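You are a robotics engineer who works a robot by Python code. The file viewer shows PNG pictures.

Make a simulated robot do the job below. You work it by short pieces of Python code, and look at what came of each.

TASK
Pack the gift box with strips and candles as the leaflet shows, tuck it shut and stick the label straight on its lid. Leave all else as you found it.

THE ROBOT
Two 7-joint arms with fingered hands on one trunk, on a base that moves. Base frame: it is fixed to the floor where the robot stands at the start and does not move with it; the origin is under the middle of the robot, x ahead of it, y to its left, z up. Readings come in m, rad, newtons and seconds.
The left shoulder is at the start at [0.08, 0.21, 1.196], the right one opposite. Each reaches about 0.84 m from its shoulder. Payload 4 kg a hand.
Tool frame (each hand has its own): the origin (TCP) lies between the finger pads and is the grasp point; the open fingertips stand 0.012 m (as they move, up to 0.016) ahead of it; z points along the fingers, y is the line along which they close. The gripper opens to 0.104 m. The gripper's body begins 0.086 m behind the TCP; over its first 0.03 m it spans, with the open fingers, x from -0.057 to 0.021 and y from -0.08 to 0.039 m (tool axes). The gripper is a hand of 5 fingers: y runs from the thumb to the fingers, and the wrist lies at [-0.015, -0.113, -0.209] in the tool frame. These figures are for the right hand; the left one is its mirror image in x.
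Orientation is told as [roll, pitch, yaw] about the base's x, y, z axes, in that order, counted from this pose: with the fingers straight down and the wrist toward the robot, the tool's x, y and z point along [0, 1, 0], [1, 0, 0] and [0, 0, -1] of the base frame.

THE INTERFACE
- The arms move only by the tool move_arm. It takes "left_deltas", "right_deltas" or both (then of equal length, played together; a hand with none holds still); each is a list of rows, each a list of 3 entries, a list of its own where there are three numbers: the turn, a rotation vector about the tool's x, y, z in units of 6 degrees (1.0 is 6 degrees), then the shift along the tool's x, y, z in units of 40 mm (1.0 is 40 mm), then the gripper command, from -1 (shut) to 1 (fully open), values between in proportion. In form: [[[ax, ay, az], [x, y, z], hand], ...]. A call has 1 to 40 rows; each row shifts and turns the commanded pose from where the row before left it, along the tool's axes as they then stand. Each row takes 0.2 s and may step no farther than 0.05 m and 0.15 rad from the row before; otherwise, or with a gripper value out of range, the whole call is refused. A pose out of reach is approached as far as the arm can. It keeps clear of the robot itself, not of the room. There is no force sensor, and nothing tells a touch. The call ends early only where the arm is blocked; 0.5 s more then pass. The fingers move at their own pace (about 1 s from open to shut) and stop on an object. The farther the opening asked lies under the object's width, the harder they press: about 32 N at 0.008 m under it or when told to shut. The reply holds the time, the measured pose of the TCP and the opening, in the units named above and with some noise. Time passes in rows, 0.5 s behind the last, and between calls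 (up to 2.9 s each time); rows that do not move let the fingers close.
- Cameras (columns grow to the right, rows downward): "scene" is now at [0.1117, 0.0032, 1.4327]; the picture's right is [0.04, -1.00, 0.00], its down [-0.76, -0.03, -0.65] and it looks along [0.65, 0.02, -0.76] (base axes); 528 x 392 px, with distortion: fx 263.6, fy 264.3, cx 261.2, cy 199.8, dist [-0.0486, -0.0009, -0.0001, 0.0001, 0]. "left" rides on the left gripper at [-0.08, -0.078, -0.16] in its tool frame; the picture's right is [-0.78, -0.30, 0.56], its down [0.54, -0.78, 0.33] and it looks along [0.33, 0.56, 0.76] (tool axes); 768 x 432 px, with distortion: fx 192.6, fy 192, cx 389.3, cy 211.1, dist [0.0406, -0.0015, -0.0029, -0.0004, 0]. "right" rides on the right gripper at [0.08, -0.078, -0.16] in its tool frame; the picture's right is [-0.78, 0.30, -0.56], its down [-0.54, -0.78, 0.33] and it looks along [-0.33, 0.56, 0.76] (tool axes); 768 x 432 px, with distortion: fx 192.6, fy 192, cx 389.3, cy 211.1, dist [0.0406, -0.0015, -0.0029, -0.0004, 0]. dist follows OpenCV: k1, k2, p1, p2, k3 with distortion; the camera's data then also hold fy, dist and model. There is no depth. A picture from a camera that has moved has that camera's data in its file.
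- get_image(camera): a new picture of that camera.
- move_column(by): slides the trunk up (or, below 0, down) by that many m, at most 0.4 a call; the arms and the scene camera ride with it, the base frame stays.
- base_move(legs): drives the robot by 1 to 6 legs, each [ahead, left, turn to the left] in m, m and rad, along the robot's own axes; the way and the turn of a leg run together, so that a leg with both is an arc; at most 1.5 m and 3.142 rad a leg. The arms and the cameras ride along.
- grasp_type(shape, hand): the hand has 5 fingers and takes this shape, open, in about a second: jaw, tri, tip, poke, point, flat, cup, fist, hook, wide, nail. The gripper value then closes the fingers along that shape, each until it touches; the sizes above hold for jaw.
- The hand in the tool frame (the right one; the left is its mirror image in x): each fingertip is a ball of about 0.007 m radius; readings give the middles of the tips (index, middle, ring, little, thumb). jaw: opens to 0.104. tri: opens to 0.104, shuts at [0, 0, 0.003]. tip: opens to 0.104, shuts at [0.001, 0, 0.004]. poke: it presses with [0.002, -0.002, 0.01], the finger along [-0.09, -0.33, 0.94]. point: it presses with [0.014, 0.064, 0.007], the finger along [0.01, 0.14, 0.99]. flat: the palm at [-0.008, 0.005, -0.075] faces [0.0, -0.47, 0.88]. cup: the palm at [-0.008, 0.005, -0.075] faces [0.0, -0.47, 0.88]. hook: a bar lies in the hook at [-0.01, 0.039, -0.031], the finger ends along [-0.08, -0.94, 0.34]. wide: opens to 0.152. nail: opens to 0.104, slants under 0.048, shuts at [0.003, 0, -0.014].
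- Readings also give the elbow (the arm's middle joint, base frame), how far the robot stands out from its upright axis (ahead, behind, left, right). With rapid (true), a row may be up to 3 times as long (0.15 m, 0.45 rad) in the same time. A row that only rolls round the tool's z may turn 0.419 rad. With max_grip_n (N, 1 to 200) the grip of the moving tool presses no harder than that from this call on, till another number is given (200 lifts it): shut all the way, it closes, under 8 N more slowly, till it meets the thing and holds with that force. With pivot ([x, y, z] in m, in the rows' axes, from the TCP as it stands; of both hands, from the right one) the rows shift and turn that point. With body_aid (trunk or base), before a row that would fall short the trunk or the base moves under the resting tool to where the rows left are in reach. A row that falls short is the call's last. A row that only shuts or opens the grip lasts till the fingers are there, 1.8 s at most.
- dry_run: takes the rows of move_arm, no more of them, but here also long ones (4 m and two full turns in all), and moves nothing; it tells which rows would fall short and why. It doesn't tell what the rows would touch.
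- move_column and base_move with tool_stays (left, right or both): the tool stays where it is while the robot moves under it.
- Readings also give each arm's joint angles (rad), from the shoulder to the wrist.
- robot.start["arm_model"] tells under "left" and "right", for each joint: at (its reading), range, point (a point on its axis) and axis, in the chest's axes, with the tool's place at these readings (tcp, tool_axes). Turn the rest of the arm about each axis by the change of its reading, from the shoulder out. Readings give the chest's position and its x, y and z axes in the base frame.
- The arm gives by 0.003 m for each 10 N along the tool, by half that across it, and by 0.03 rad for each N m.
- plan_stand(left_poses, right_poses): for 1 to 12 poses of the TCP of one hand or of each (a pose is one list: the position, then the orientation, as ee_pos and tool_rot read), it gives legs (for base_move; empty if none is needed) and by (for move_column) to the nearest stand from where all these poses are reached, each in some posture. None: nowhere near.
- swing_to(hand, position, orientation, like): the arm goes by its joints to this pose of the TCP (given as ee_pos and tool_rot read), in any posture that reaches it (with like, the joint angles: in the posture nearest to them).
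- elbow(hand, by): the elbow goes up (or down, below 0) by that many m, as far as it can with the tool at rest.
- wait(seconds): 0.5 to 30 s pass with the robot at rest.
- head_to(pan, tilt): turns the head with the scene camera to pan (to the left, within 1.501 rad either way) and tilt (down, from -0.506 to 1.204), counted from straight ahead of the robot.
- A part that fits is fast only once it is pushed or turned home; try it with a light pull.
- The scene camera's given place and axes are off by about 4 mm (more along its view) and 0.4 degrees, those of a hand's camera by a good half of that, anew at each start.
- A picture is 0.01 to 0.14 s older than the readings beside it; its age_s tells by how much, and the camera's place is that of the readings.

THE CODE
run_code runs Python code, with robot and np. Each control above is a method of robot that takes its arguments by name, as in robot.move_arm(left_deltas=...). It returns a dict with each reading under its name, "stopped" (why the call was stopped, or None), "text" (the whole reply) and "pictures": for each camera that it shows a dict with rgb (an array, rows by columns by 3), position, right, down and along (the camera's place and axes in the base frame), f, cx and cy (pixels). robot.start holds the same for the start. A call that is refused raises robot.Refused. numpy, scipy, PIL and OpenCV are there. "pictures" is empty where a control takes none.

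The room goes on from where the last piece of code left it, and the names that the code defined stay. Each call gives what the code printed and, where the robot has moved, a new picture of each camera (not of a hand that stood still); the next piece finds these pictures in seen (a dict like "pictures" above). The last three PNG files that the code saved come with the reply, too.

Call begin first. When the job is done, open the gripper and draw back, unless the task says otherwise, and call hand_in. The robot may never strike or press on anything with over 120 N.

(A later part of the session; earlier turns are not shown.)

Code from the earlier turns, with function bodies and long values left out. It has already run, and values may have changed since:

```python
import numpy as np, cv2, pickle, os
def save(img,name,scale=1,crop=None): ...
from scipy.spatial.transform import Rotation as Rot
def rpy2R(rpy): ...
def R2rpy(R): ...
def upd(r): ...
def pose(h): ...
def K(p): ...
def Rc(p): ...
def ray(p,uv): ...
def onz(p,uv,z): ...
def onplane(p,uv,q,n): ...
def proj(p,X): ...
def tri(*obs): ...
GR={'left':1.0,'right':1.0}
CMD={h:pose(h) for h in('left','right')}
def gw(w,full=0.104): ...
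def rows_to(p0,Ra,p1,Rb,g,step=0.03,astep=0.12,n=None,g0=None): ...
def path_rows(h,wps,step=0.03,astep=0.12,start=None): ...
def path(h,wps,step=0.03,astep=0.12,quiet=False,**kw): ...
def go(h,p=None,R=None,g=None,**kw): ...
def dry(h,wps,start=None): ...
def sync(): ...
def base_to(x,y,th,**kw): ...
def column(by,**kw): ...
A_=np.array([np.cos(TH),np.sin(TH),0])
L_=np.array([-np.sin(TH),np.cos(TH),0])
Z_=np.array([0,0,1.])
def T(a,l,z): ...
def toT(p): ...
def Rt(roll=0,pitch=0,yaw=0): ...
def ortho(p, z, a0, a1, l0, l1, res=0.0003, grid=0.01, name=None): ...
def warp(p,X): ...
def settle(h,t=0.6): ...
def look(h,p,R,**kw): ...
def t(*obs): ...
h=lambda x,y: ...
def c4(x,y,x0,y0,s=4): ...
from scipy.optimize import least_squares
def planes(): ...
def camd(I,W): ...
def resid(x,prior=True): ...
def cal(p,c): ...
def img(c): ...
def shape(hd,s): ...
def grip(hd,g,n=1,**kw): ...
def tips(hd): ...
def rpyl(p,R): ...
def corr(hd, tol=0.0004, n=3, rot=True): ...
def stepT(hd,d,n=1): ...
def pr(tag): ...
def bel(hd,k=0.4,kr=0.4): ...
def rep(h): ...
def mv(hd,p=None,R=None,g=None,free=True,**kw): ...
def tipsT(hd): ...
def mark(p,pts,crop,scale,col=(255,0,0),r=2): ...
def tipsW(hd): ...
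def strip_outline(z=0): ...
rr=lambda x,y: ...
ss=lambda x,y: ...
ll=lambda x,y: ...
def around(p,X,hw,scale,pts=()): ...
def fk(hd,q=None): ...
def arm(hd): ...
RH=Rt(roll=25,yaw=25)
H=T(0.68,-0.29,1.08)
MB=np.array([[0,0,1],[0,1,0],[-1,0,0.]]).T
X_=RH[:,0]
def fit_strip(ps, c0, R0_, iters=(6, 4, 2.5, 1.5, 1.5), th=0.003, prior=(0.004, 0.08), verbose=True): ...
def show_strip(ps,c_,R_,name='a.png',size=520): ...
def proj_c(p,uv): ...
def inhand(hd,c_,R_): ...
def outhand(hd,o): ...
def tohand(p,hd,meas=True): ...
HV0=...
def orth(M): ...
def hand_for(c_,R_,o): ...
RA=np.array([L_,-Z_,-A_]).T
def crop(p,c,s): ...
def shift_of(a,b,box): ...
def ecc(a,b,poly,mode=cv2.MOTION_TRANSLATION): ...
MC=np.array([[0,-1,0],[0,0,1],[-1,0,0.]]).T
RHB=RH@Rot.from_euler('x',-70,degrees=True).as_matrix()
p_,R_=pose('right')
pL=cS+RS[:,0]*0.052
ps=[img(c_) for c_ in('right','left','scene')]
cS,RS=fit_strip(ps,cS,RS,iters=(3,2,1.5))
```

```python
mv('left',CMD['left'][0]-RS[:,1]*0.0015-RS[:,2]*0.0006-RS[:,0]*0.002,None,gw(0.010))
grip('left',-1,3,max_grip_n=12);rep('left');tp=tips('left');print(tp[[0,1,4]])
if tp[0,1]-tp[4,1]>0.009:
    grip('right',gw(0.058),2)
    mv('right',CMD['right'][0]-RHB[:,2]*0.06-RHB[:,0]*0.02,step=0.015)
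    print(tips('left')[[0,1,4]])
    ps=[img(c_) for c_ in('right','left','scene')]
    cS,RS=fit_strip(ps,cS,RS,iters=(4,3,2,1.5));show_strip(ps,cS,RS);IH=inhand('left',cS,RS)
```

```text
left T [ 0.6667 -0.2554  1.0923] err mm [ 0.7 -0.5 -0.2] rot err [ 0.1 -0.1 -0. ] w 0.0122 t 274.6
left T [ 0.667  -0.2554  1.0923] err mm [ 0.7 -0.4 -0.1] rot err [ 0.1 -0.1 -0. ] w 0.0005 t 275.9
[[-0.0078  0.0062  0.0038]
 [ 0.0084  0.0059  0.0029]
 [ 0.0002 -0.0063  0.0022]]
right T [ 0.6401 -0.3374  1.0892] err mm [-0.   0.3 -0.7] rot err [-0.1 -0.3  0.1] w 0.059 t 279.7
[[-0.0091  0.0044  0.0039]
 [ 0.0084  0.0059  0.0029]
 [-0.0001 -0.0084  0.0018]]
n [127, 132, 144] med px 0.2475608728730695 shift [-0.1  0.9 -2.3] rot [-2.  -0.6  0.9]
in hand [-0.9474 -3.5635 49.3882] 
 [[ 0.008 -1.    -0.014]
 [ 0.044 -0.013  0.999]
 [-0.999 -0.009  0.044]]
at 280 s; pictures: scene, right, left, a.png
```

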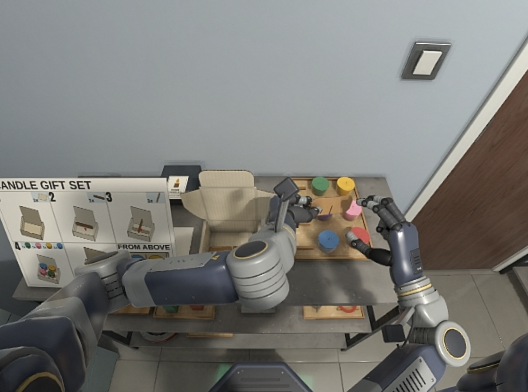

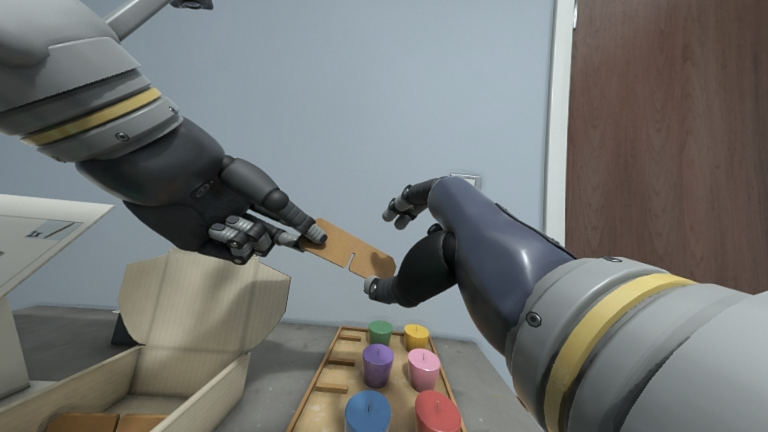

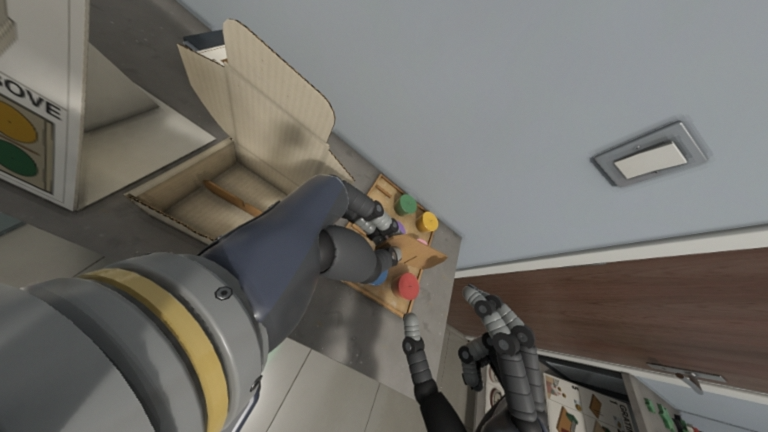

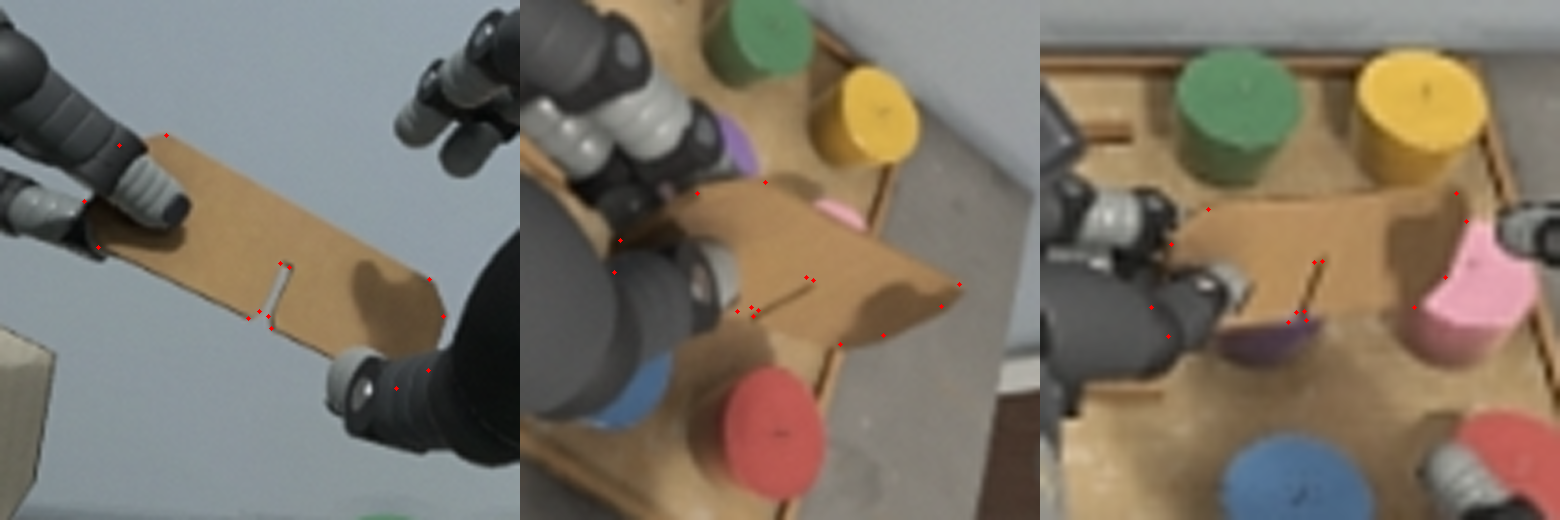

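```python
def gripB(cS,RS,lean=20):
    c,s=np.cos(np.radians(lean)),np.sin(np.radians(lean))
    G=np.array([[c,-s,0],[0,0,1],[-s,-c,0]]).T
    return cS+RS@np.array([-0.023,0.012,0]),RS@G
mv('right',CMD['right'][0]+T(0,-0.01,0.06),None,gw(0.026),step=0.02)
mv('left',None,RH@MB,astep=0.08);arm('left')
cS,RS=outhand('left',IH);pG,RG=gripB(cS,RS);print(np.linalg.det(RG))
dry('right',[(pG-RG[:,2]*0.06,RG),(pG,RG)])
mv('right',pG-RG[:,2]*0.06,RG,step=0.02,astep=0.1);arm('right')
ps=[img(c_) for c_ in('right','left','scene')]
cS,RS=fit_strip(ps,cS,RS,iters=(4,3,2,1.5));show_strip(ps,cS,RS);IH=inhand('left',cS,RS)
```

```text
right T [ 0.6395 -0.3489  1.1505] err mm [-0.6 -1.2  0.9] rot err [-0.1 -0.2  0. ] w 0.0248 t 281.6
left T [ 0.6666 -0.2553  1.0927] err mm [ 0.3 -0.3  0.3] rot err [-0.2  0.4  0.2] w 0.0 t 283.4
left q [0.36, 0.824, -1.71, 2.079, -0.298, -1.356, 2.522] elbow [0.524 0.159 1.084] j6 [ 0.478 -0.126  1.169] j7 [ 0.538 -0.154  1.145]
1.0000000000000018
11 every row is in reach
right fingertips at the last pose, as now bent (base frame): [[0.757, -0.144, 1.071], [0.767, -0.159, 1.07], [0.757, -0.191, 1.127], [0.763, -0.201, 1.133], [0.728, -0.175, 1.072]]
right T [ 0.6953 -0.3254  1.1345] err mm [0.9 0.3 0.7] rot err [ 0.3 -0.2 -0.2] w 0.0248 t 287.5
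right q [0.794, 0.976, -0.782, 2.025, 0.991, -1.822, 0.323] elbow [ 0.483 -0.542  1.106] j6 [ 0.6   -0.399  1.343] j7 [ 0.637 -0.378  1.287]
n [114, 142, 145] med px 0.2501478356565116 shift [-1.   2.1 -1.1] rot [-0.3 -0.7 -1.3]
in hand [-3.006  -4.7159 50.3121] 
 [[ 0.031 -0.999 -0.019]
 [ 0.057 -0.017  0.998]
 [-0.998 -0.032  0.056]]
at 288 s; pictures: scene, right, left, a.png
```

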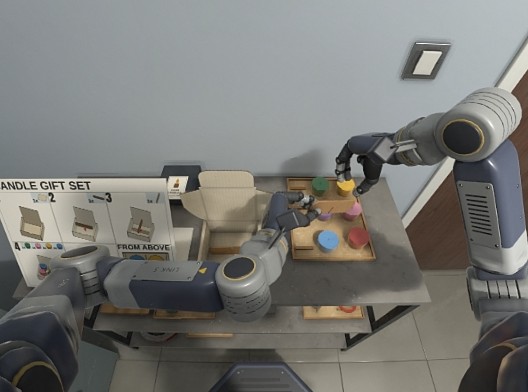

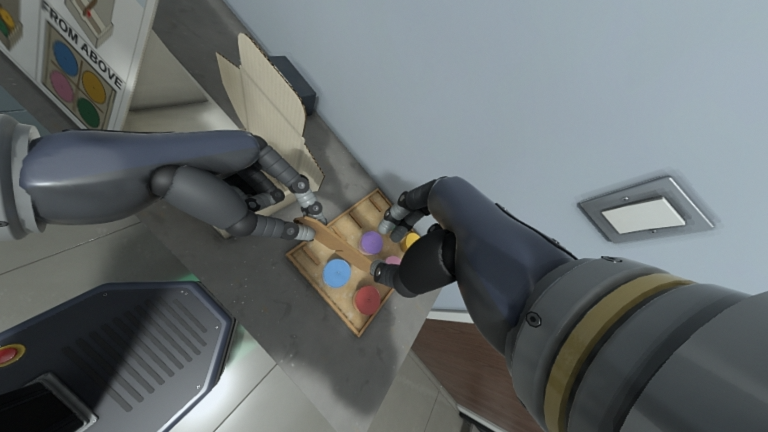

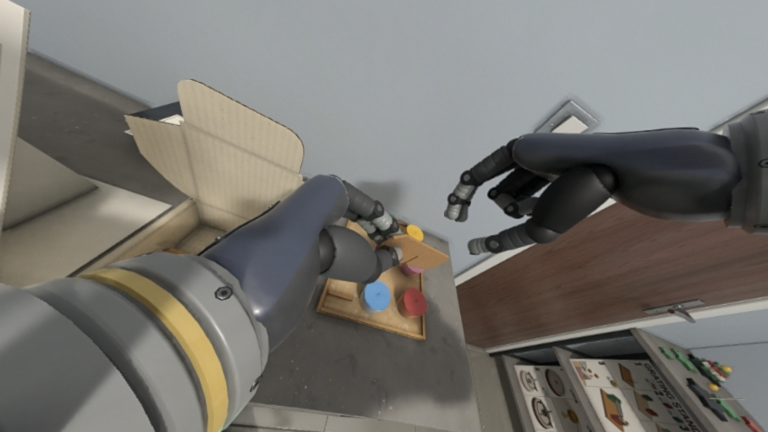

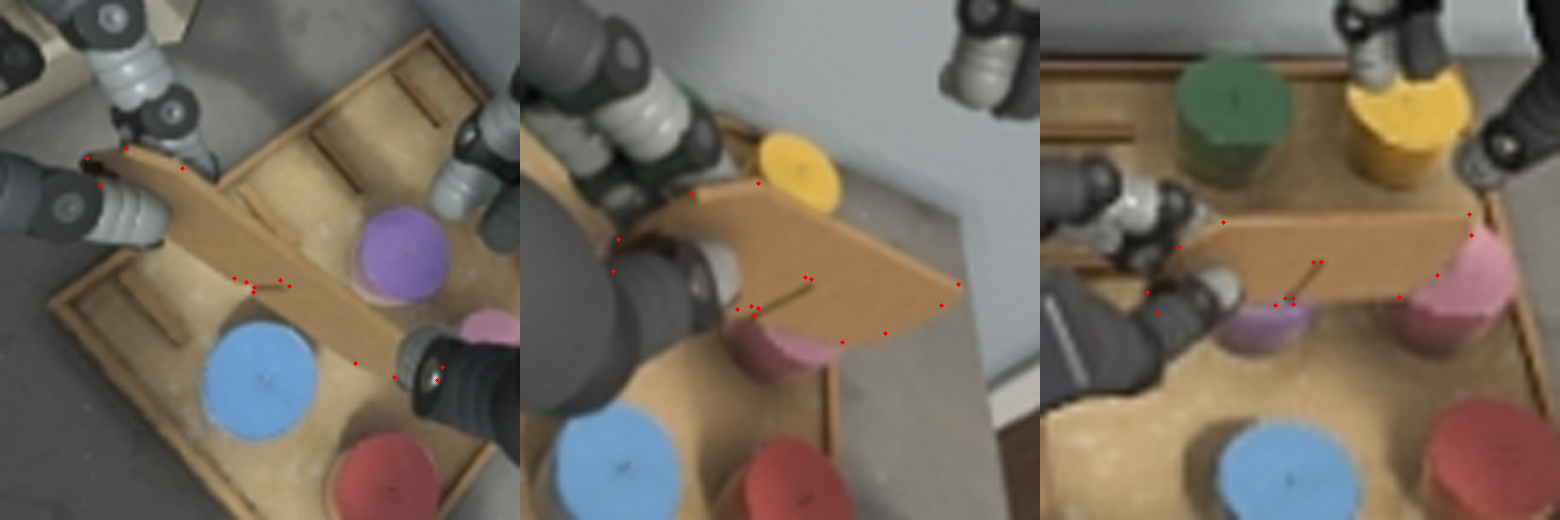

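```python
pG,RG=gripB(cS,RS)
mv('right',pG-RG[:,2]*0.02,RG,step=0.015)
mv('right',pG,RG,step=0.01)
ps=[img(c_) for c_ in('right','left','scene')]
cS,RS=fit_strip(ps,cS,RS,iters=(3,2,1.5))
tt=(tipsW('right')-cS)@RS;print('right tips in strip frame',(tt*1000).round(1)[[0,1,4]])
dz=((tt[0,2]+tt[1,2])/2+tt[4,2])/2
mv('right',CMD['right'][0]-RS[:,2]*dz*0.6,None,gw(0.009))
grip('right',-1,3,max_grip_n=12);rep('right');tp=tips('right');print(tp[[0,1,4]])
if tp[0,1]-tp[4,1]>0.009:
    grip('left',gw(0.03),2)
    mv('left',CMD['left'][0]-CMD['left'][1][:,2]*0.05,step=0.015)
    ps=[img(c_) for c_ in('right','left','scene')]
    cS,RS=fit_strip(ps,cS,RS,iters=(4,3,2,1.5));show_strip(ps,cS,RS,'b.png');IH=inhand('right',cS,RS);print(tips('right')[[0,1,4]])
    HB=[tohand(p,'right') for p in ps]
```

```text
right T [ 0.6922 -0.323   1.0951] err mm [ 0.1  1.6 -0.9] rot err [ 0.2 -0.2  0. ] w 0.0248 t 289.0
right T [ 0.6924 -0.3253  1.0761] err mm [ 0.8 -1.6  0.1] rot err [-0.1  0.   0.1] w 0.0248 t 290.4
n [118, 126, 130] med px 0.20266133154122007 shift [-2.  -3.8  1. ] rot [ 6.7 -1.1  3.3]
right tips in strip frame [[-14.6  13.2  19.2]
 [-31.2  19.6  18.1]
 [-23.5  12.5 -23. ]]
right T [ 0.6932 -0.323   1.0774] err mm [0.2 0.8 1.5] rot err [-0.1  0.   0.1] w 0.01 t 291.5
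right T [ 0.6932 -0.3231  1.0773] err mm [0.1 0.4 0.8] rot err [-0.  -0.1  0. ] w 0.0 t 292.8
[[ 0.0081  0.007   0.004 ]
 [-0.0082  0.006   0.0042]
 [ 0.0006 -0.0074  0.0025]]
left T [ 0.6465 -0.213   1.1134] err mm [-0.7  1.1 -0.3] rot err [0.  0.2 0.1] w 0.0303 t 296.9
n [129, 141, 142] med px 0.21212539845360354 shift [1.4 3.2 2.2] rot [-3.6 -4.5 -1.2]
in hand [25.511   2.0589  4.9321] 
 [[ 0.924 -0.375 -0.073]
 [ 0.099  0.053  0.994]
 [-0.368 -0.926  0.086]]
[[ 0.0079  0.0064  0.0044]
 [-0.0097  0.0049  0.0041]
 [ 0.0004 -0.0072  0.003 ]]
at 297 s; pictures: scene, right, left, b.png
```

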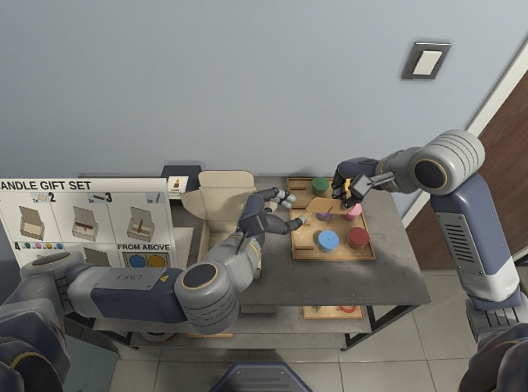

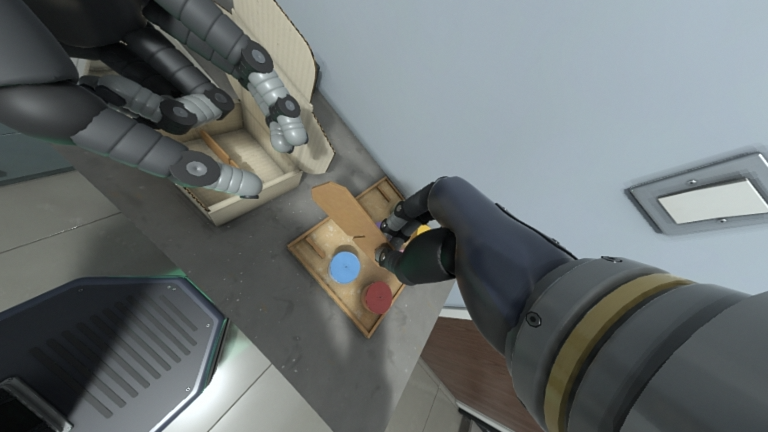

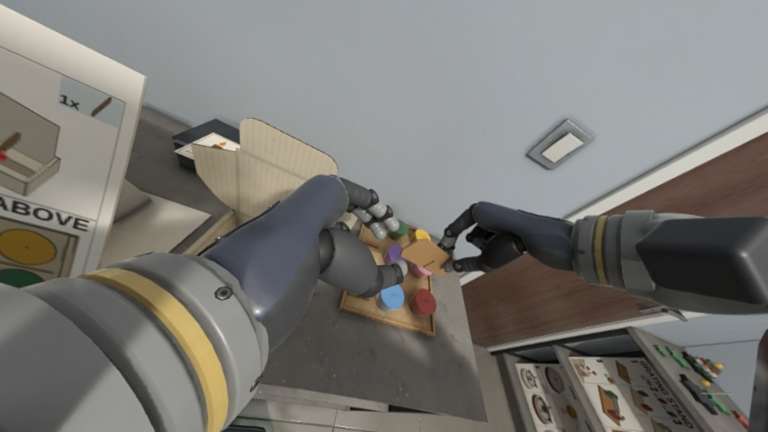

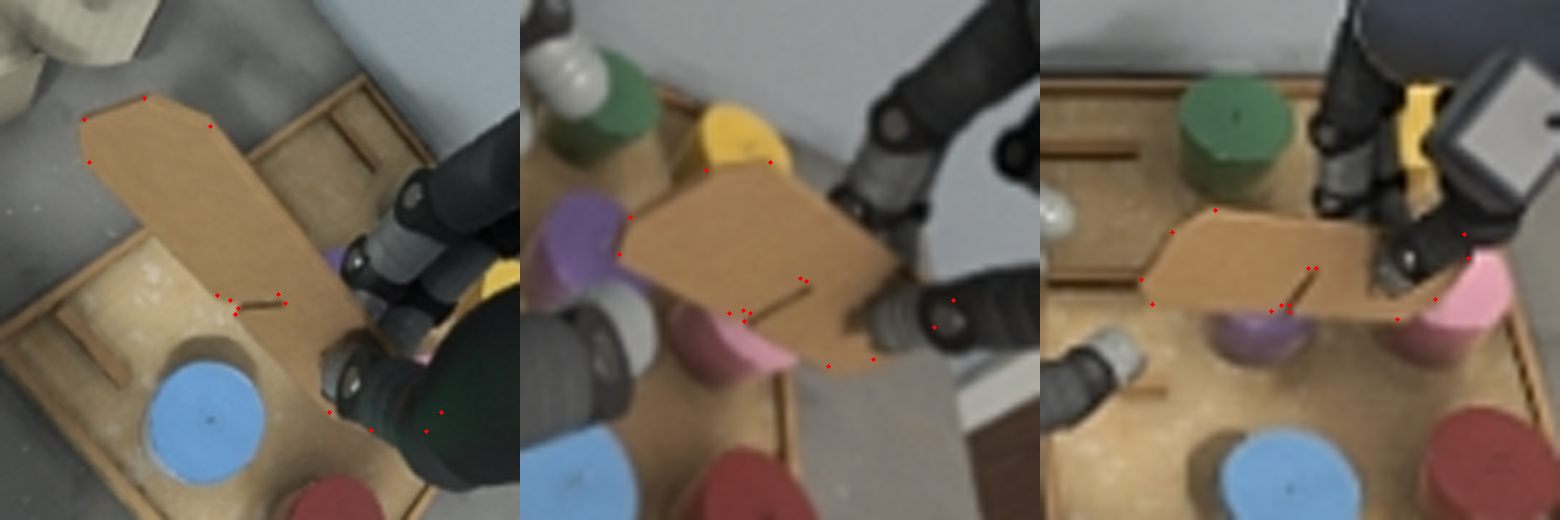

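```python
path('left',[(T(0.60,-0.05,1.21),Rt(roll=-40,yaw=0)),(T(0.55,0.14,1.22),Rt(yaw=-30))]);arm('left')
def fit2(ps,c0,R0_,sig,iters=(5,3,2,1.5,1.5),th=0.003,prior=(0.006,0.1),dims=False):
    O=strip_outline();segs=[]
    for i in range(len(O)):
        a,b=O[i],O[(i+1)%len(O)];L=np.linalg.norm(b-a);n=max(1,int(L/0.0015))
        if 6<=i<=10: continue
        d=(b-a)/L;nn=np.array([d[1],-d[0],0])
        for k in range(n): segs.append((a+(b-a)*(k+0.5)/n,d,nn))
    Pm=np.array([s[0] for s in segs]);Dm=np.array([s[1] for s in segs]);Nm=np.array([s[2] for s in segs])
    cen=Pm.mean(0);Nm*=np.sign(np.einsum('ni,ni->n',Nm,Pm-cen))[:,None]
    x=np.zeros(9+2*len(ps))
    def PR(x): return c0+x[:3],Rot.from_rotvec(x[3:6]).as_matrix()@R0_
    labs=[cv2.cvtColor(p['rgb'].astype(np.float32)/255,cv2.COLOR_RGB2Lab) for p in ps]
    for rad in iters:
        c_,R_=PR(x);obs=[]
        for i,(p,lab) in enumerate(zip(ps,labs)):
            v=(p['position']-c_)@R_;sg=np.sign(v[2]);side=np.einsum('ni,ni->n',Nm,v-Pm)>0
            Q=Pm.copy();Q[:,2]=np.where(side,-sg,sg)*th/2
            W=c_+Q@R_.T;uv0=proj(p,W);uv=uv0+x[9+2*i:11+2*i];tt=proj(p,W+Dm@R_.T*0.001)-uv0;tt/=np.linalg.norm(tt,axis=1)[:,None]
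            nn=np.c_[tt[:,1],-tt[:,0]];nn*=np.sign(np.einsum('ni,ni->n',nn,proj(p,W+Nm@R_.T*0.001)-uv0))[:,None]
            ts=np.arange(-rad-2,rad+2.01,0.25);S=(uv[:,None]+ts[None,:,None]*nn[:,None]).astype(np.float32)
            prof=cv2.remap(lab,S[...,0],S[...,1],cv2.INTER_LINEAR)
            ch=(prof[...,1]*0.6+prof[...,2]*0.8)/(prof[...,0]+16)*60
            g=(ch[:,4:-12]-ch[:,12:-4]);inn=ch[:,:-16];out=ch[:,16:]
            g=g*(inn>15)*(out<13)*(prof[:,16:,0]>22)
            k=g.argmax(1);ok=(g.max(1)>5)&(k>0)&(k<g.shape[1]-1)
            obs.append((i,p,Q[ok],(uv+ts[8:-8][k][:,None]*nn)[ok],nn[ok]))
        def f(x):
            c_,R_=PR(x);sc=np.array([1+x[6],1+x[7],1])
            return np.concatenate([(np.einsum('ni,ni->n',proj(p,c_+(Q*sc)@R_.T)+x[9+2*i:11+2*i]-e,nn)+x[8])/0.6 for i,p,Q,e,nn in obs if len(Q)])
        def g_(x):
            r=f(x);fs=max(1,rad/2);r=np.sign(r)*fs*np.sqrt(np.log1p((r/fs)**2))
            return np.r_[r,x[:3]/prior[0],x[3:6]/prior[1],x[6:8]/(0.01 if dims else 1e-4),x[8]/0.3,x[9:]/np.repeat(sig,2)]
        so=least_squares(g_,x,x_scale=[.001]*3+[.01]*5+[1]*(1+2*len(ps)));x=so.x
    c_,R_=PR(x)
    print('n',[len(o[2]) for o in obs],'med px',(np.median(abs(f(x)))*0.6).round(2),'shift',(R0_.T@x[:3]*1000).round(1),'rot',np.degrees(R0_.T@x[3:6]).round(1),'dims',x[6:9].round(3),'off',x[9:].round(1))
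    return c_,R_
HV=[]
for pt,R_ in[((0.56,-0.40,1.12),Rt(yaw=0)),((0.56,-0.40,1.12),Rt(pitch=-30,yaw=10)),((0.56,-0.40,1.12),Rt(pitch=22,yaw=40)),((0.56,-0.40,1.12),Rt(pitch=-22,yaw=40)),((0.56,-0.40,1.12),Rt(yaw=85))]:
    mv('right',T(*pt),R_,astep=0.1);HV.append(tohand(img('scene'),'right'));HV.append(tohand(img('right'),'right'))
ps=HV[0::2]+[HV[5],HV[9]]
c1,R1_=fit2(ps,IH[0],IH[1],[1.0]*5+[0.2]*2);print(c1*1000,'\n',R1_.round(3))
show_strip(ps[:4],c1,R1_,size=400);show_strip(ps[4:],c1,R1_,'b.png')
```

```text
left T [0.5499 0.1399 1.2198] err mm [-0.1 -0.1 -0.2] rot err [ 0.  -0.2 -0.2] w 0.0302 t 300.9
left q [1.672, 1.445, -0.747, 2.169, 1.946, -1.66, 0.058] elbow [0.28  0.355 1.233] j6 [0.456 0.211 1.429] j7 [0.493 0.189 1.373]
right T [ 0.5666 -0.396   1.1168] err mm [ 6.6  4.  -3.2] rot err [0.3 0.3 0.9] w 0.0004 t 303.6
right T [ 0.5667 -0.396   1.1168] err mm [ 6.7  4.  -3.2] rot err [-2.7 30.3 -8.8] w 0.0004 t 304.4
right T [ 0.5634 -0.3967  1.12  ] err mm [3.4 3.3 0. ] rot err [-1.4 17.9 -5.5] w 0.0004 t 307.3
right T [ 0.5605 -0.3976  1.1202] err mm [0.5 2.4 0.2] rot err [-1.  11.  -2.9] w 0.0005 t 310.1
right T [ 0.5628 -0.3996  1.1201] err mm [2.8 0.4 0.1] rot err [-0.8  6.5 -1.8] w 0.0008 t 313.3
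n [86, 85, 88, 142, 104, 111, 95] med px 0.24 shift [ 2.   2.  -2.4] rot [-2.7 -0.2 -0.4] dims [ 0.    -0.     0.266] off [-0.1 -0.2  0.  -0.2  1.3  1.6 -0.9 -1.2 -0.8 -0.4 -0.6  0.7  0.6 -0.6]
[26.7522 -0.0652  2.1243] 
 [[ 0.927 -0.364 -0.093]
 [ 0.103  0.007  0.995]
 [-0.362 -0.931  0.044]]
at 313 s; pictures: scene, right, left, a.png, b.png
```

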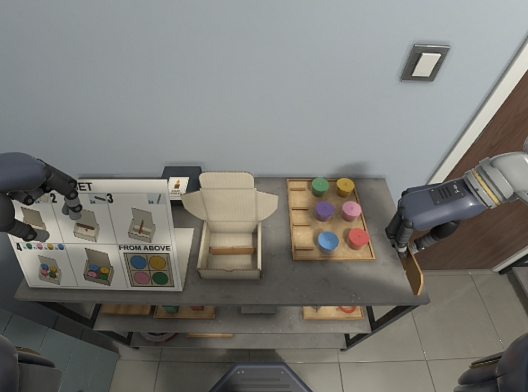

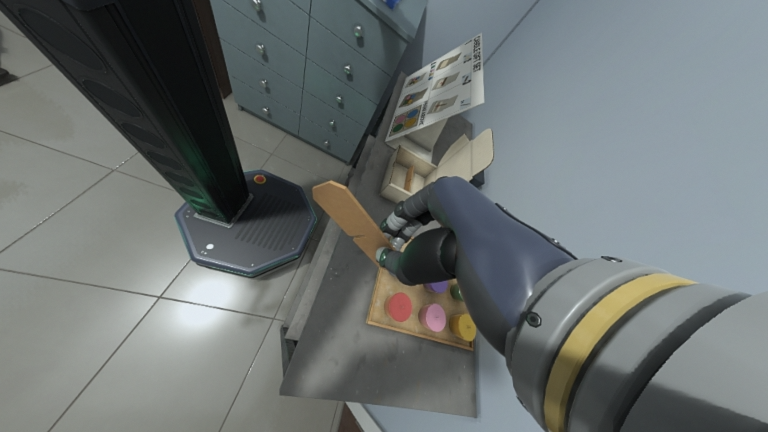

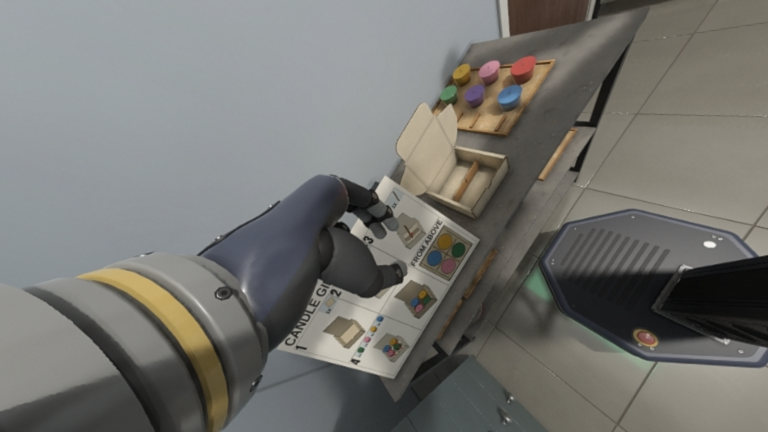

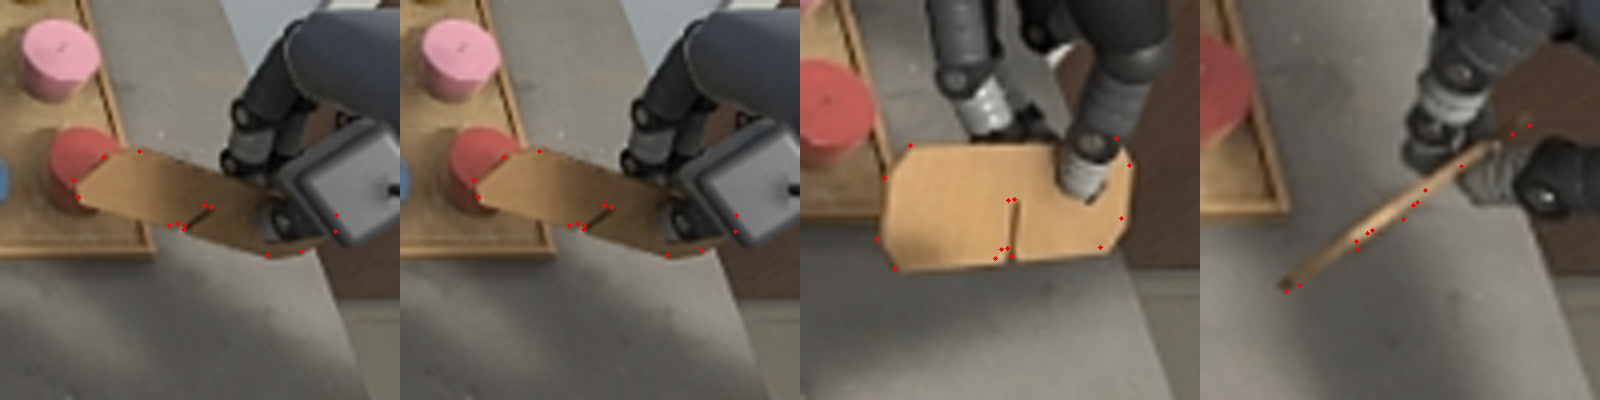

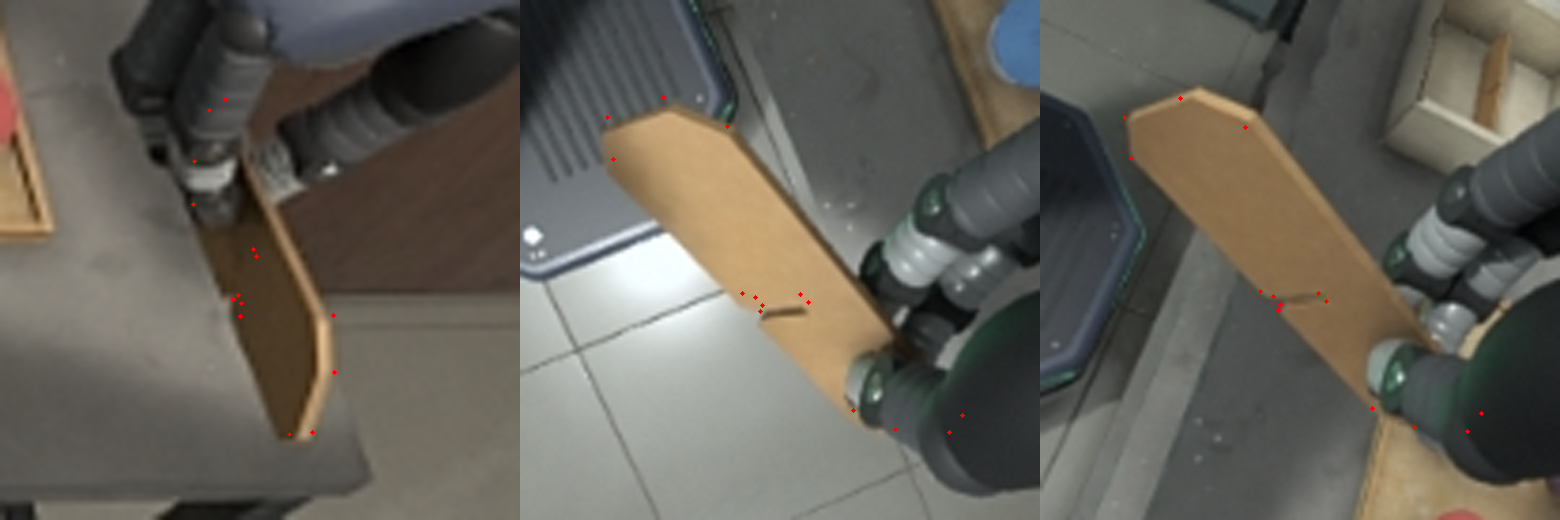

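```python
def path(h,wps,step=0.03,astep=0.12,quiet=False,tol=(0.008,4),**kw):
    rows,p,R,g=path_rows(h,wps,step,astep)
    for i in range(0,len(rows),40):
        r=upd(robot.move_arm(**{h+'_deltas':rows[i:i+40]},**kw))
        extra=[l for l in r['text'].split('\n') if not l.startswith(('clock','left_','right_','trunk','robot x','stands','chest','head','left joints allow','right joints allow'))]
        if extra: print('NOTE',extra)
        if r.get('stopped') or any('short' in l for l in extra):
            CMD[h]=(p,R);rep(h);upd(robot.wait(seconds=0.5));CMD[h]=pose(h);GR[h]=g;raise RuntimeError('move ended early')
    CMD[h]=(p,R);GR[h]=g
    pm,Rm=pose(h)
    if np.linalg.norm(pm-p)>tol[0] or np.degrees(Rot.from_matrix(Rm@R.T).magnitude())>tol[1]:
        rep(h);raise RuntimeError('far from the aim')
    if not quiet: rep(h)
    return r
upd(robot.wait(seconds=1));CMD['right']=pose('right')
def owncam(p,hd):
    sx=1 if hd=='right' else -1
    return None
# fixed camera-in-tool transform from the readings (they share the same noise)
r=upd(robot.wait(seconds=0.5));a=img('right');q=tohand(a,'right');print(q['position'],q['right'],q['along'])
CT={'right':{k:q[k] for k in('position','right','down','along')}}
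q=tohand(img('left'),'left');CT['left']={k:q[k] for k in('position','right','down','along')};print(CT['left'])
def own(p,hd): return dict(p,**CT[hd])
save(np.hstack([crop(p,(300,170,420,280),3.2) for p in [HB[0],HV[1],HV[5],HV[7],a]]),'a.png')
print(tips('right'))
```

```text
[ 0.0809 -0.0768 -0.1592] [-0.7784  0.2954 -0.5539] [-0.3313  0.5561  0.7622]
{'position': array([-0.0824, -0.0816, -0.1597]), 'right': array([-0.7773, -0.2944,  0.5559]), 'down': array([ 0.5326, -0.7782,  0.3326]), 'along': array([0.3347, 0.5547, 0.7618])}
[[ 0.0085  0.0061  0.0029]
 [-0.0085  0.0045  0.0045]
 [-0.025  -0.0043 -0.0663]
 [-0.0368 -0.0052 -0.071 ]
 [-0.0007 -0.0072  0.0015]]
at 315 s; pictures: scene, a.png
```

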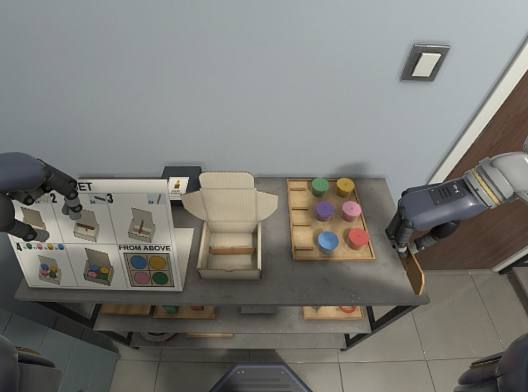

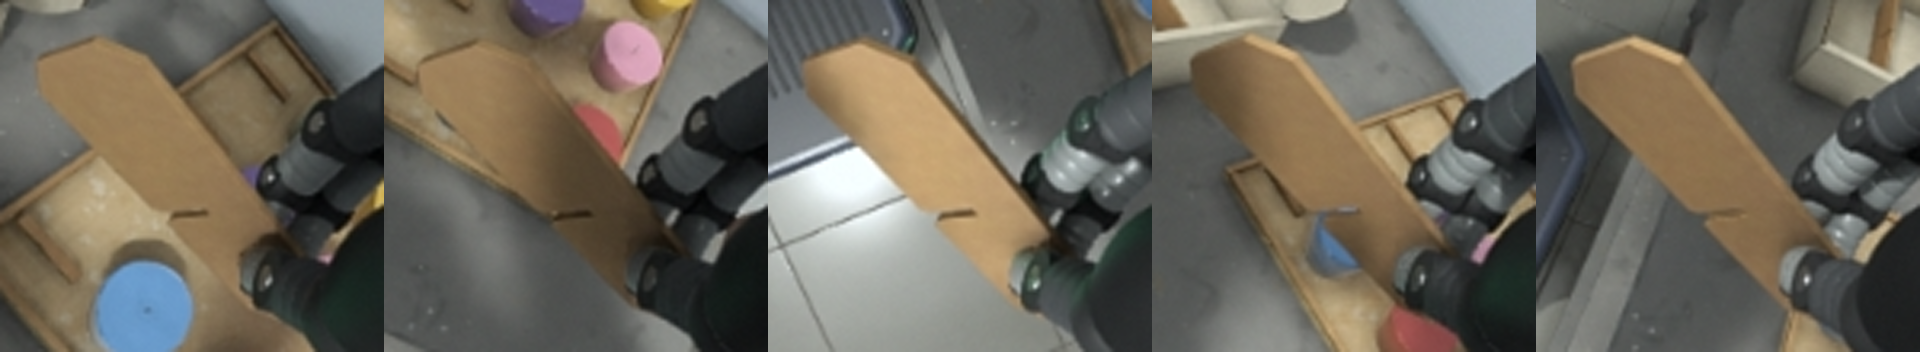

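```python
for p in [HB[0],HV0]+HV[1::2]: print(p['position'],p['along'])
def nominal(hd):
    sx=1 if hd=='right' else -1
    p=robot.start['pictures'][hd];o=np.array(robot.start[hd+'_ee_pos']);R=rpy2R(robot.start[hd+'_tool_rot'])
    print(R.T@(p['position']-o),R.T@p['right'],R.T@p['along'])
nominal('right');nominal('left')
```

```text
[ 0.0795 -0.0771 -0.1571] [-0.3292  0.5579  0.7619]
[ 0.0797 -0.0765 -0.1582] [-0.3308  0.5536  0.7643]
[ 0.0819 -0.0781 -0.1607] [-0.3327  0.555   0.7624]
[ 0.0816 -0.0781 -0.1609] [-0.3314  0.555   0.763 ]
[ 0.0799 -0.0786 -0.159 ] [-0.331   0.5531  0.7646]
[ 0.0802 -0.0769 -0.1599] [-0.3321  0.5541  0.7633]
[ 0.0809 -0.0768 -0.1592] [-0.3313  0.5561  0.7622]
[ 0.08   -0.078  -0.1595] [-0.7772  0.2954 -0.5557] [-0.333   0.5562  0.7615]
[-0.0795 -0.0787 -0.1598] [-0.7759 -0.2969  0.5566] [0.3332 0.5562 0.7614]
at 315 s; pictures: none, as the robot has not moved
```

```python
for hd,sx in(('right',1),('left',-1)):
    rt=np.array([-0.7765,0.296*sx,-0.556*sx]);al=np.array([-0.333*sx,0.556,0.7615]);dn=np.cross(al,rt)
    q=cal(dict(position=np.array([0.08*sx,-0.078,-0.16]),right=rt,down=dn,along=al),hd);CT[hd]={k:q[k] for k in('position','right','down','along')}
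def atcmd(p,hd):
    o,R=CMD[hd];q=dict(p);q['position']=o+R@CT[hd]['position']
    for k in('right','down','along'): q[k]=R@CT[hd][k]
    return q
def campose(p,hd):
    Rm=Rc(CT[hd]);R=Rc(p)@Rm.T;return p['position']-R@CT[hd]['position'],R
def shot(hd,k=0.3):
    p=img(hd);o,R=campose(p,hd);pc,Rm=CMD[hd]
    CMD[hd]=(pc+k*(o-pc),Rm@Rot.from_rotvec(k*Rot.from_matrix(Rm.T@R).as_rotvec()).as_matrix())
    return atcmd(p,hd)
RB=np.array([-A_,Z_,L_]).T;print(np.linalg.det(RB))
IH=(c1,R1_)
p_,R_=hand_for(T(0.60,-0.33,1.05),RB,IH);mv('right',p_,R_);settle('right')
HW=[tohand(img('scene'),'right'),own(img('right'),'right')]
p_,R_=hand_for(T(0.56,-0.205,1.08),RB,IH);mv('right',p_,R_);settle('right')
HW+=[tohand(img('scene'),'right'),own(img('right'),'right'),tohand(img('left'),'right')]
ps=HV[0::2][1:]+HW
c1,R1_=fit2(ps,IH[0],IH[1],[1.0]*4+[1,0.1,1,0.1,1.5]);print(c1*1000,'\n',R1_.round(3))
print('pinch centre off plane',(np.array([0,-0.0006,0.003])-c1)@R1_*1000, ((tips('right')-c1)@R1_*1000).round(1)[[0,1,4]])
show_strip(HW[:3],c1,R1_);show_strip(HW[3:],c1,R1_,'b.png')
```

```text
0.9999999999999999
right T [ 0.6228 -0.3269  1.0615] err mm [-1.2  0.6 -0.2] rot err [ 0.2 -0.2 -0.4] w 0.0003 t 316.8
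right T [ 0.5841 -0.2032  1.0924] err mm [ 0.  -0.7  0.7] rot err [-0.1 -0.1  0.2] w 0.0 t 319.5
n [87, 86, 138, 103, 52, 124, 99, 105, 108] med px 0.21 shift [-1.9 -0.6  0.7] rot [ 1.2  0.2 -0.1] dims [ 0.    -0.     0.397] off [-0.5 -0.3  0.7  1.3 -0.5 -1.  -0.  -0.1 -0.3 -1.4 -0.   0.  -0.6  0.   0.  -0.   3.1 -0.4]
[25.1204  0.4016  3.4142] 
 [[ 0.928 -0.364 -0.082]
 [ 0.099  0.028  0.995]
 [-0.36  -0.931  0.062]]
pinch centre off plane [-23.2579   9.498    1.0336] [[-15.1   5.7   7.7]
 [-31.2  11.3   6.9]
 [-23.6  10.3  -5. ]]
at 320 s; pictures: scene, right, a.png, b.png
```

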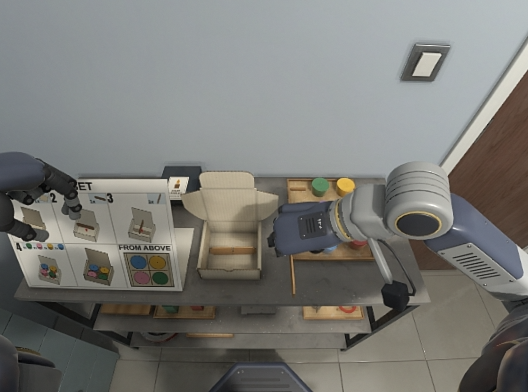

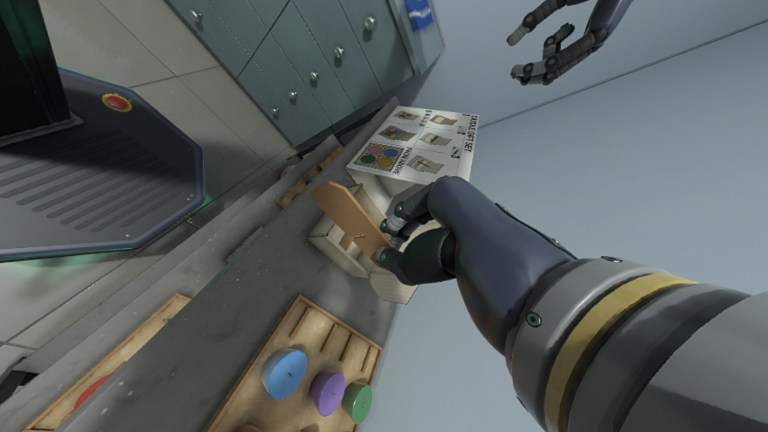

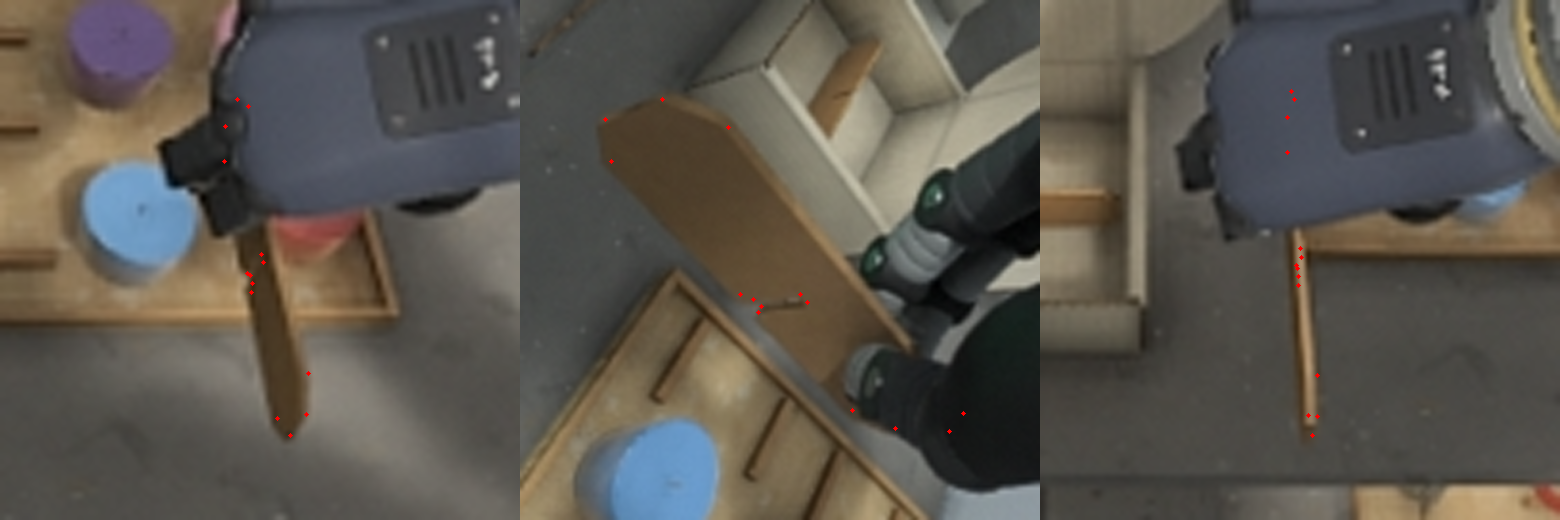

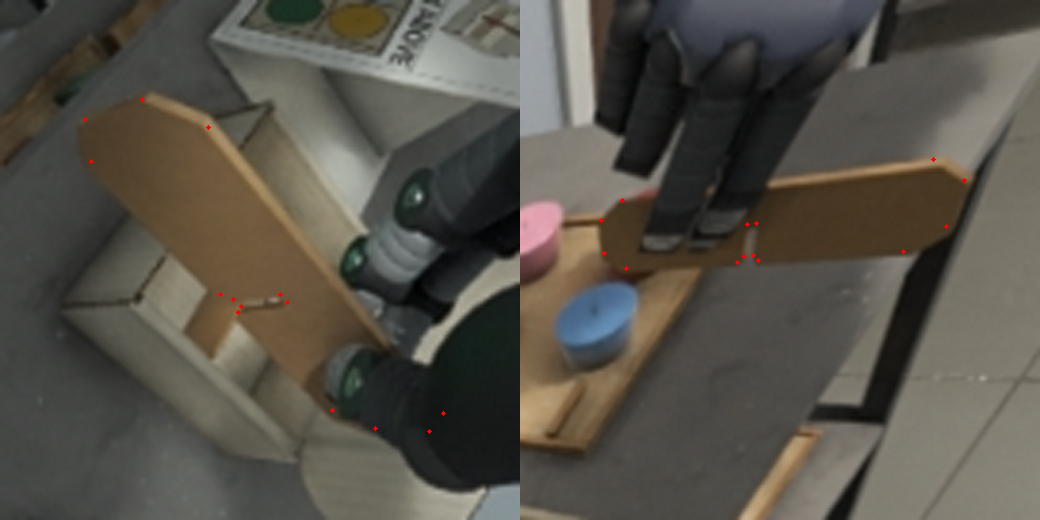

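```python
camp=CT['right']['position'];dray=(c1-camp)/np.linalg.norm(c1-camp)
IH=(c1+dray*0.001,R1_)
def Bto(a,l,z,**kw):
    p_,R_=hand_for(T(a,l,z),RB,IH);return mv('right',p_,R_,**kw)
Bto(0.66,-0.12,1.0);VA=[shot('right')]
Bto(0.691,-0.025,0.945,step=0.015);VA.append(shot('right'))
Bto(0.691,-0.0715,0.945,step=0.015);VA.append(shot('right'));arm('right')
save(np.hstack([ortho(p,0.8813,0.63,0.75,-0.15,0.01,res=0.0003,grid=0.005) for p in VA]),'a.png')
show_strip(VA,T(0.691,-0.0715,0.8615),RA,'b.png')
```

```text
right T [ 0.6821 -0.1172  1.0133] err mm [0.5 1.8 0.3] rot err [ 0.   0.1 -0.1] w 0.0 t 322.2
right T [ 0.7117 -0.0248  0.9581] err mm [-0.9 -0.8  0.1] rot err [-0.1 -0.  -0.1] w 0.0 t 325.4
right T [ 0.7123 -0.0703  0.958 ] err mm [-0.3  0.2  0. ] rot err [-0.1 -0.  -0.1] w 0.0 t 327.2
right q [0.384, 0.925, -1.412, 1.569, 1.037, -0.948, -0.731] elbow [ 0.538 -0.466  1.107] j6 [ 0.66  -0.196  1.156] j7 [ 0.676 -0.151  1.105]
at 327 s; pictures: scene, right, a.png, b.png
```

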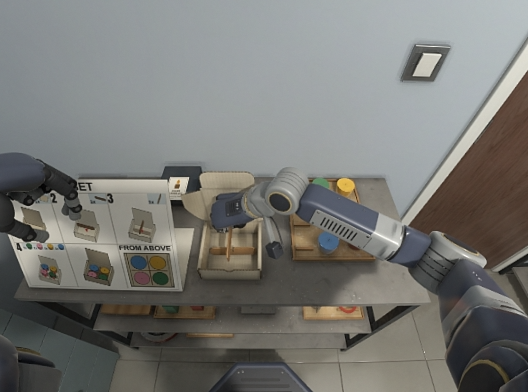

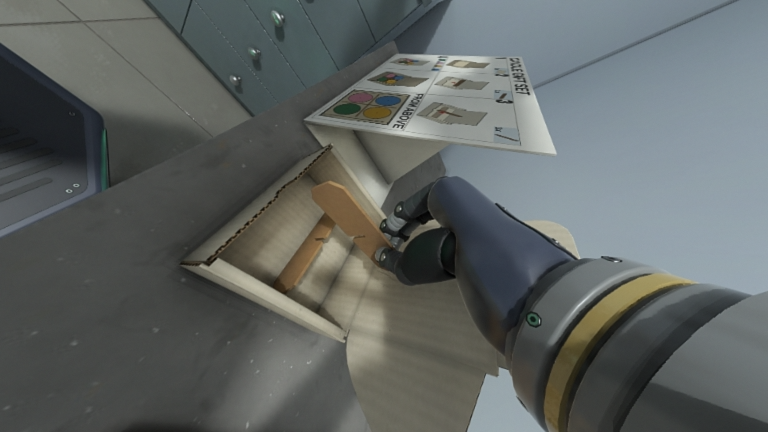

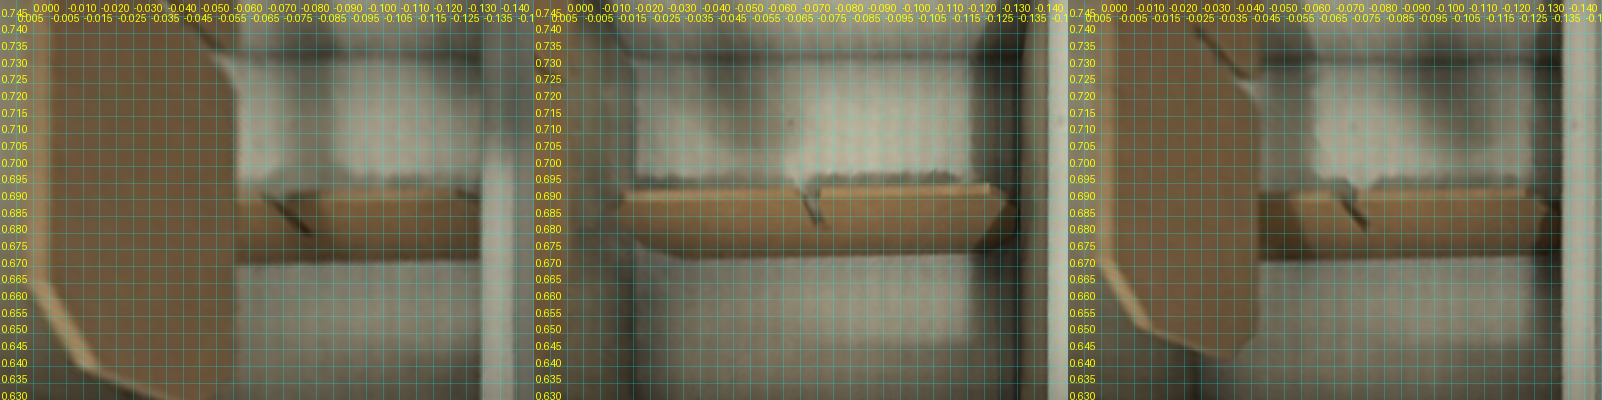

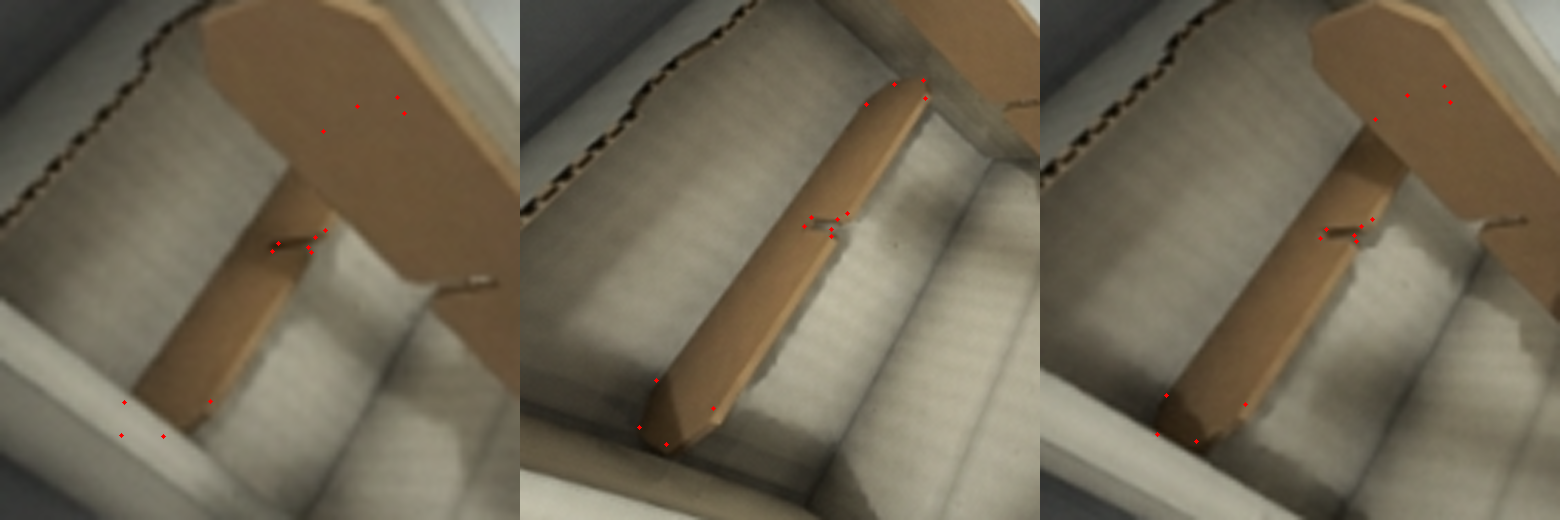

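```python
RB=Rot.from_euler('z',1.2,degrees=True).as_matrix()@np.array([-A_,Z_,L_]).T
RA2=Rot.from_euler('z',1.2,degrees=True).as_matrix()@RA
aA,lA=0.692,-0.072
Bto(aA,lA,0.905,step=0.008)
def crossview(name='a.png'):
    a=shot('right',0.0);s_=img('scene');l_=img('left');cB,RBc=outhand('right',IH)
    pts=np.vstack([T(aA,lA,0.8615)+strip_outline()[6:12]@RA2.T,cB+strip_outline()[6:12]@RBc.T])
    save(np.hstack([around(a,T(aA,lA,0.885),26,10,pts),around(s_,T(aA,lA,0.885),20,13,pts),around(l_,T(aA,lA,0.885),20,13,pts)]),name)
    return a,s_,l_
a,s_,l_=crossview()
save(ortho(a,0.8813,0.65,0.73,-0.14,-0.03,res=0.00015,grid=0.005),'b.png')
```

```text
right T [ 0.7131 -0.0702  0.9201] err mm [-0.4  0.4  2.1] rot err [0.3 0.4 0.2] w 0.0 t 329.0
at 329 s; pictures: scene, right, a.png, b.png
```

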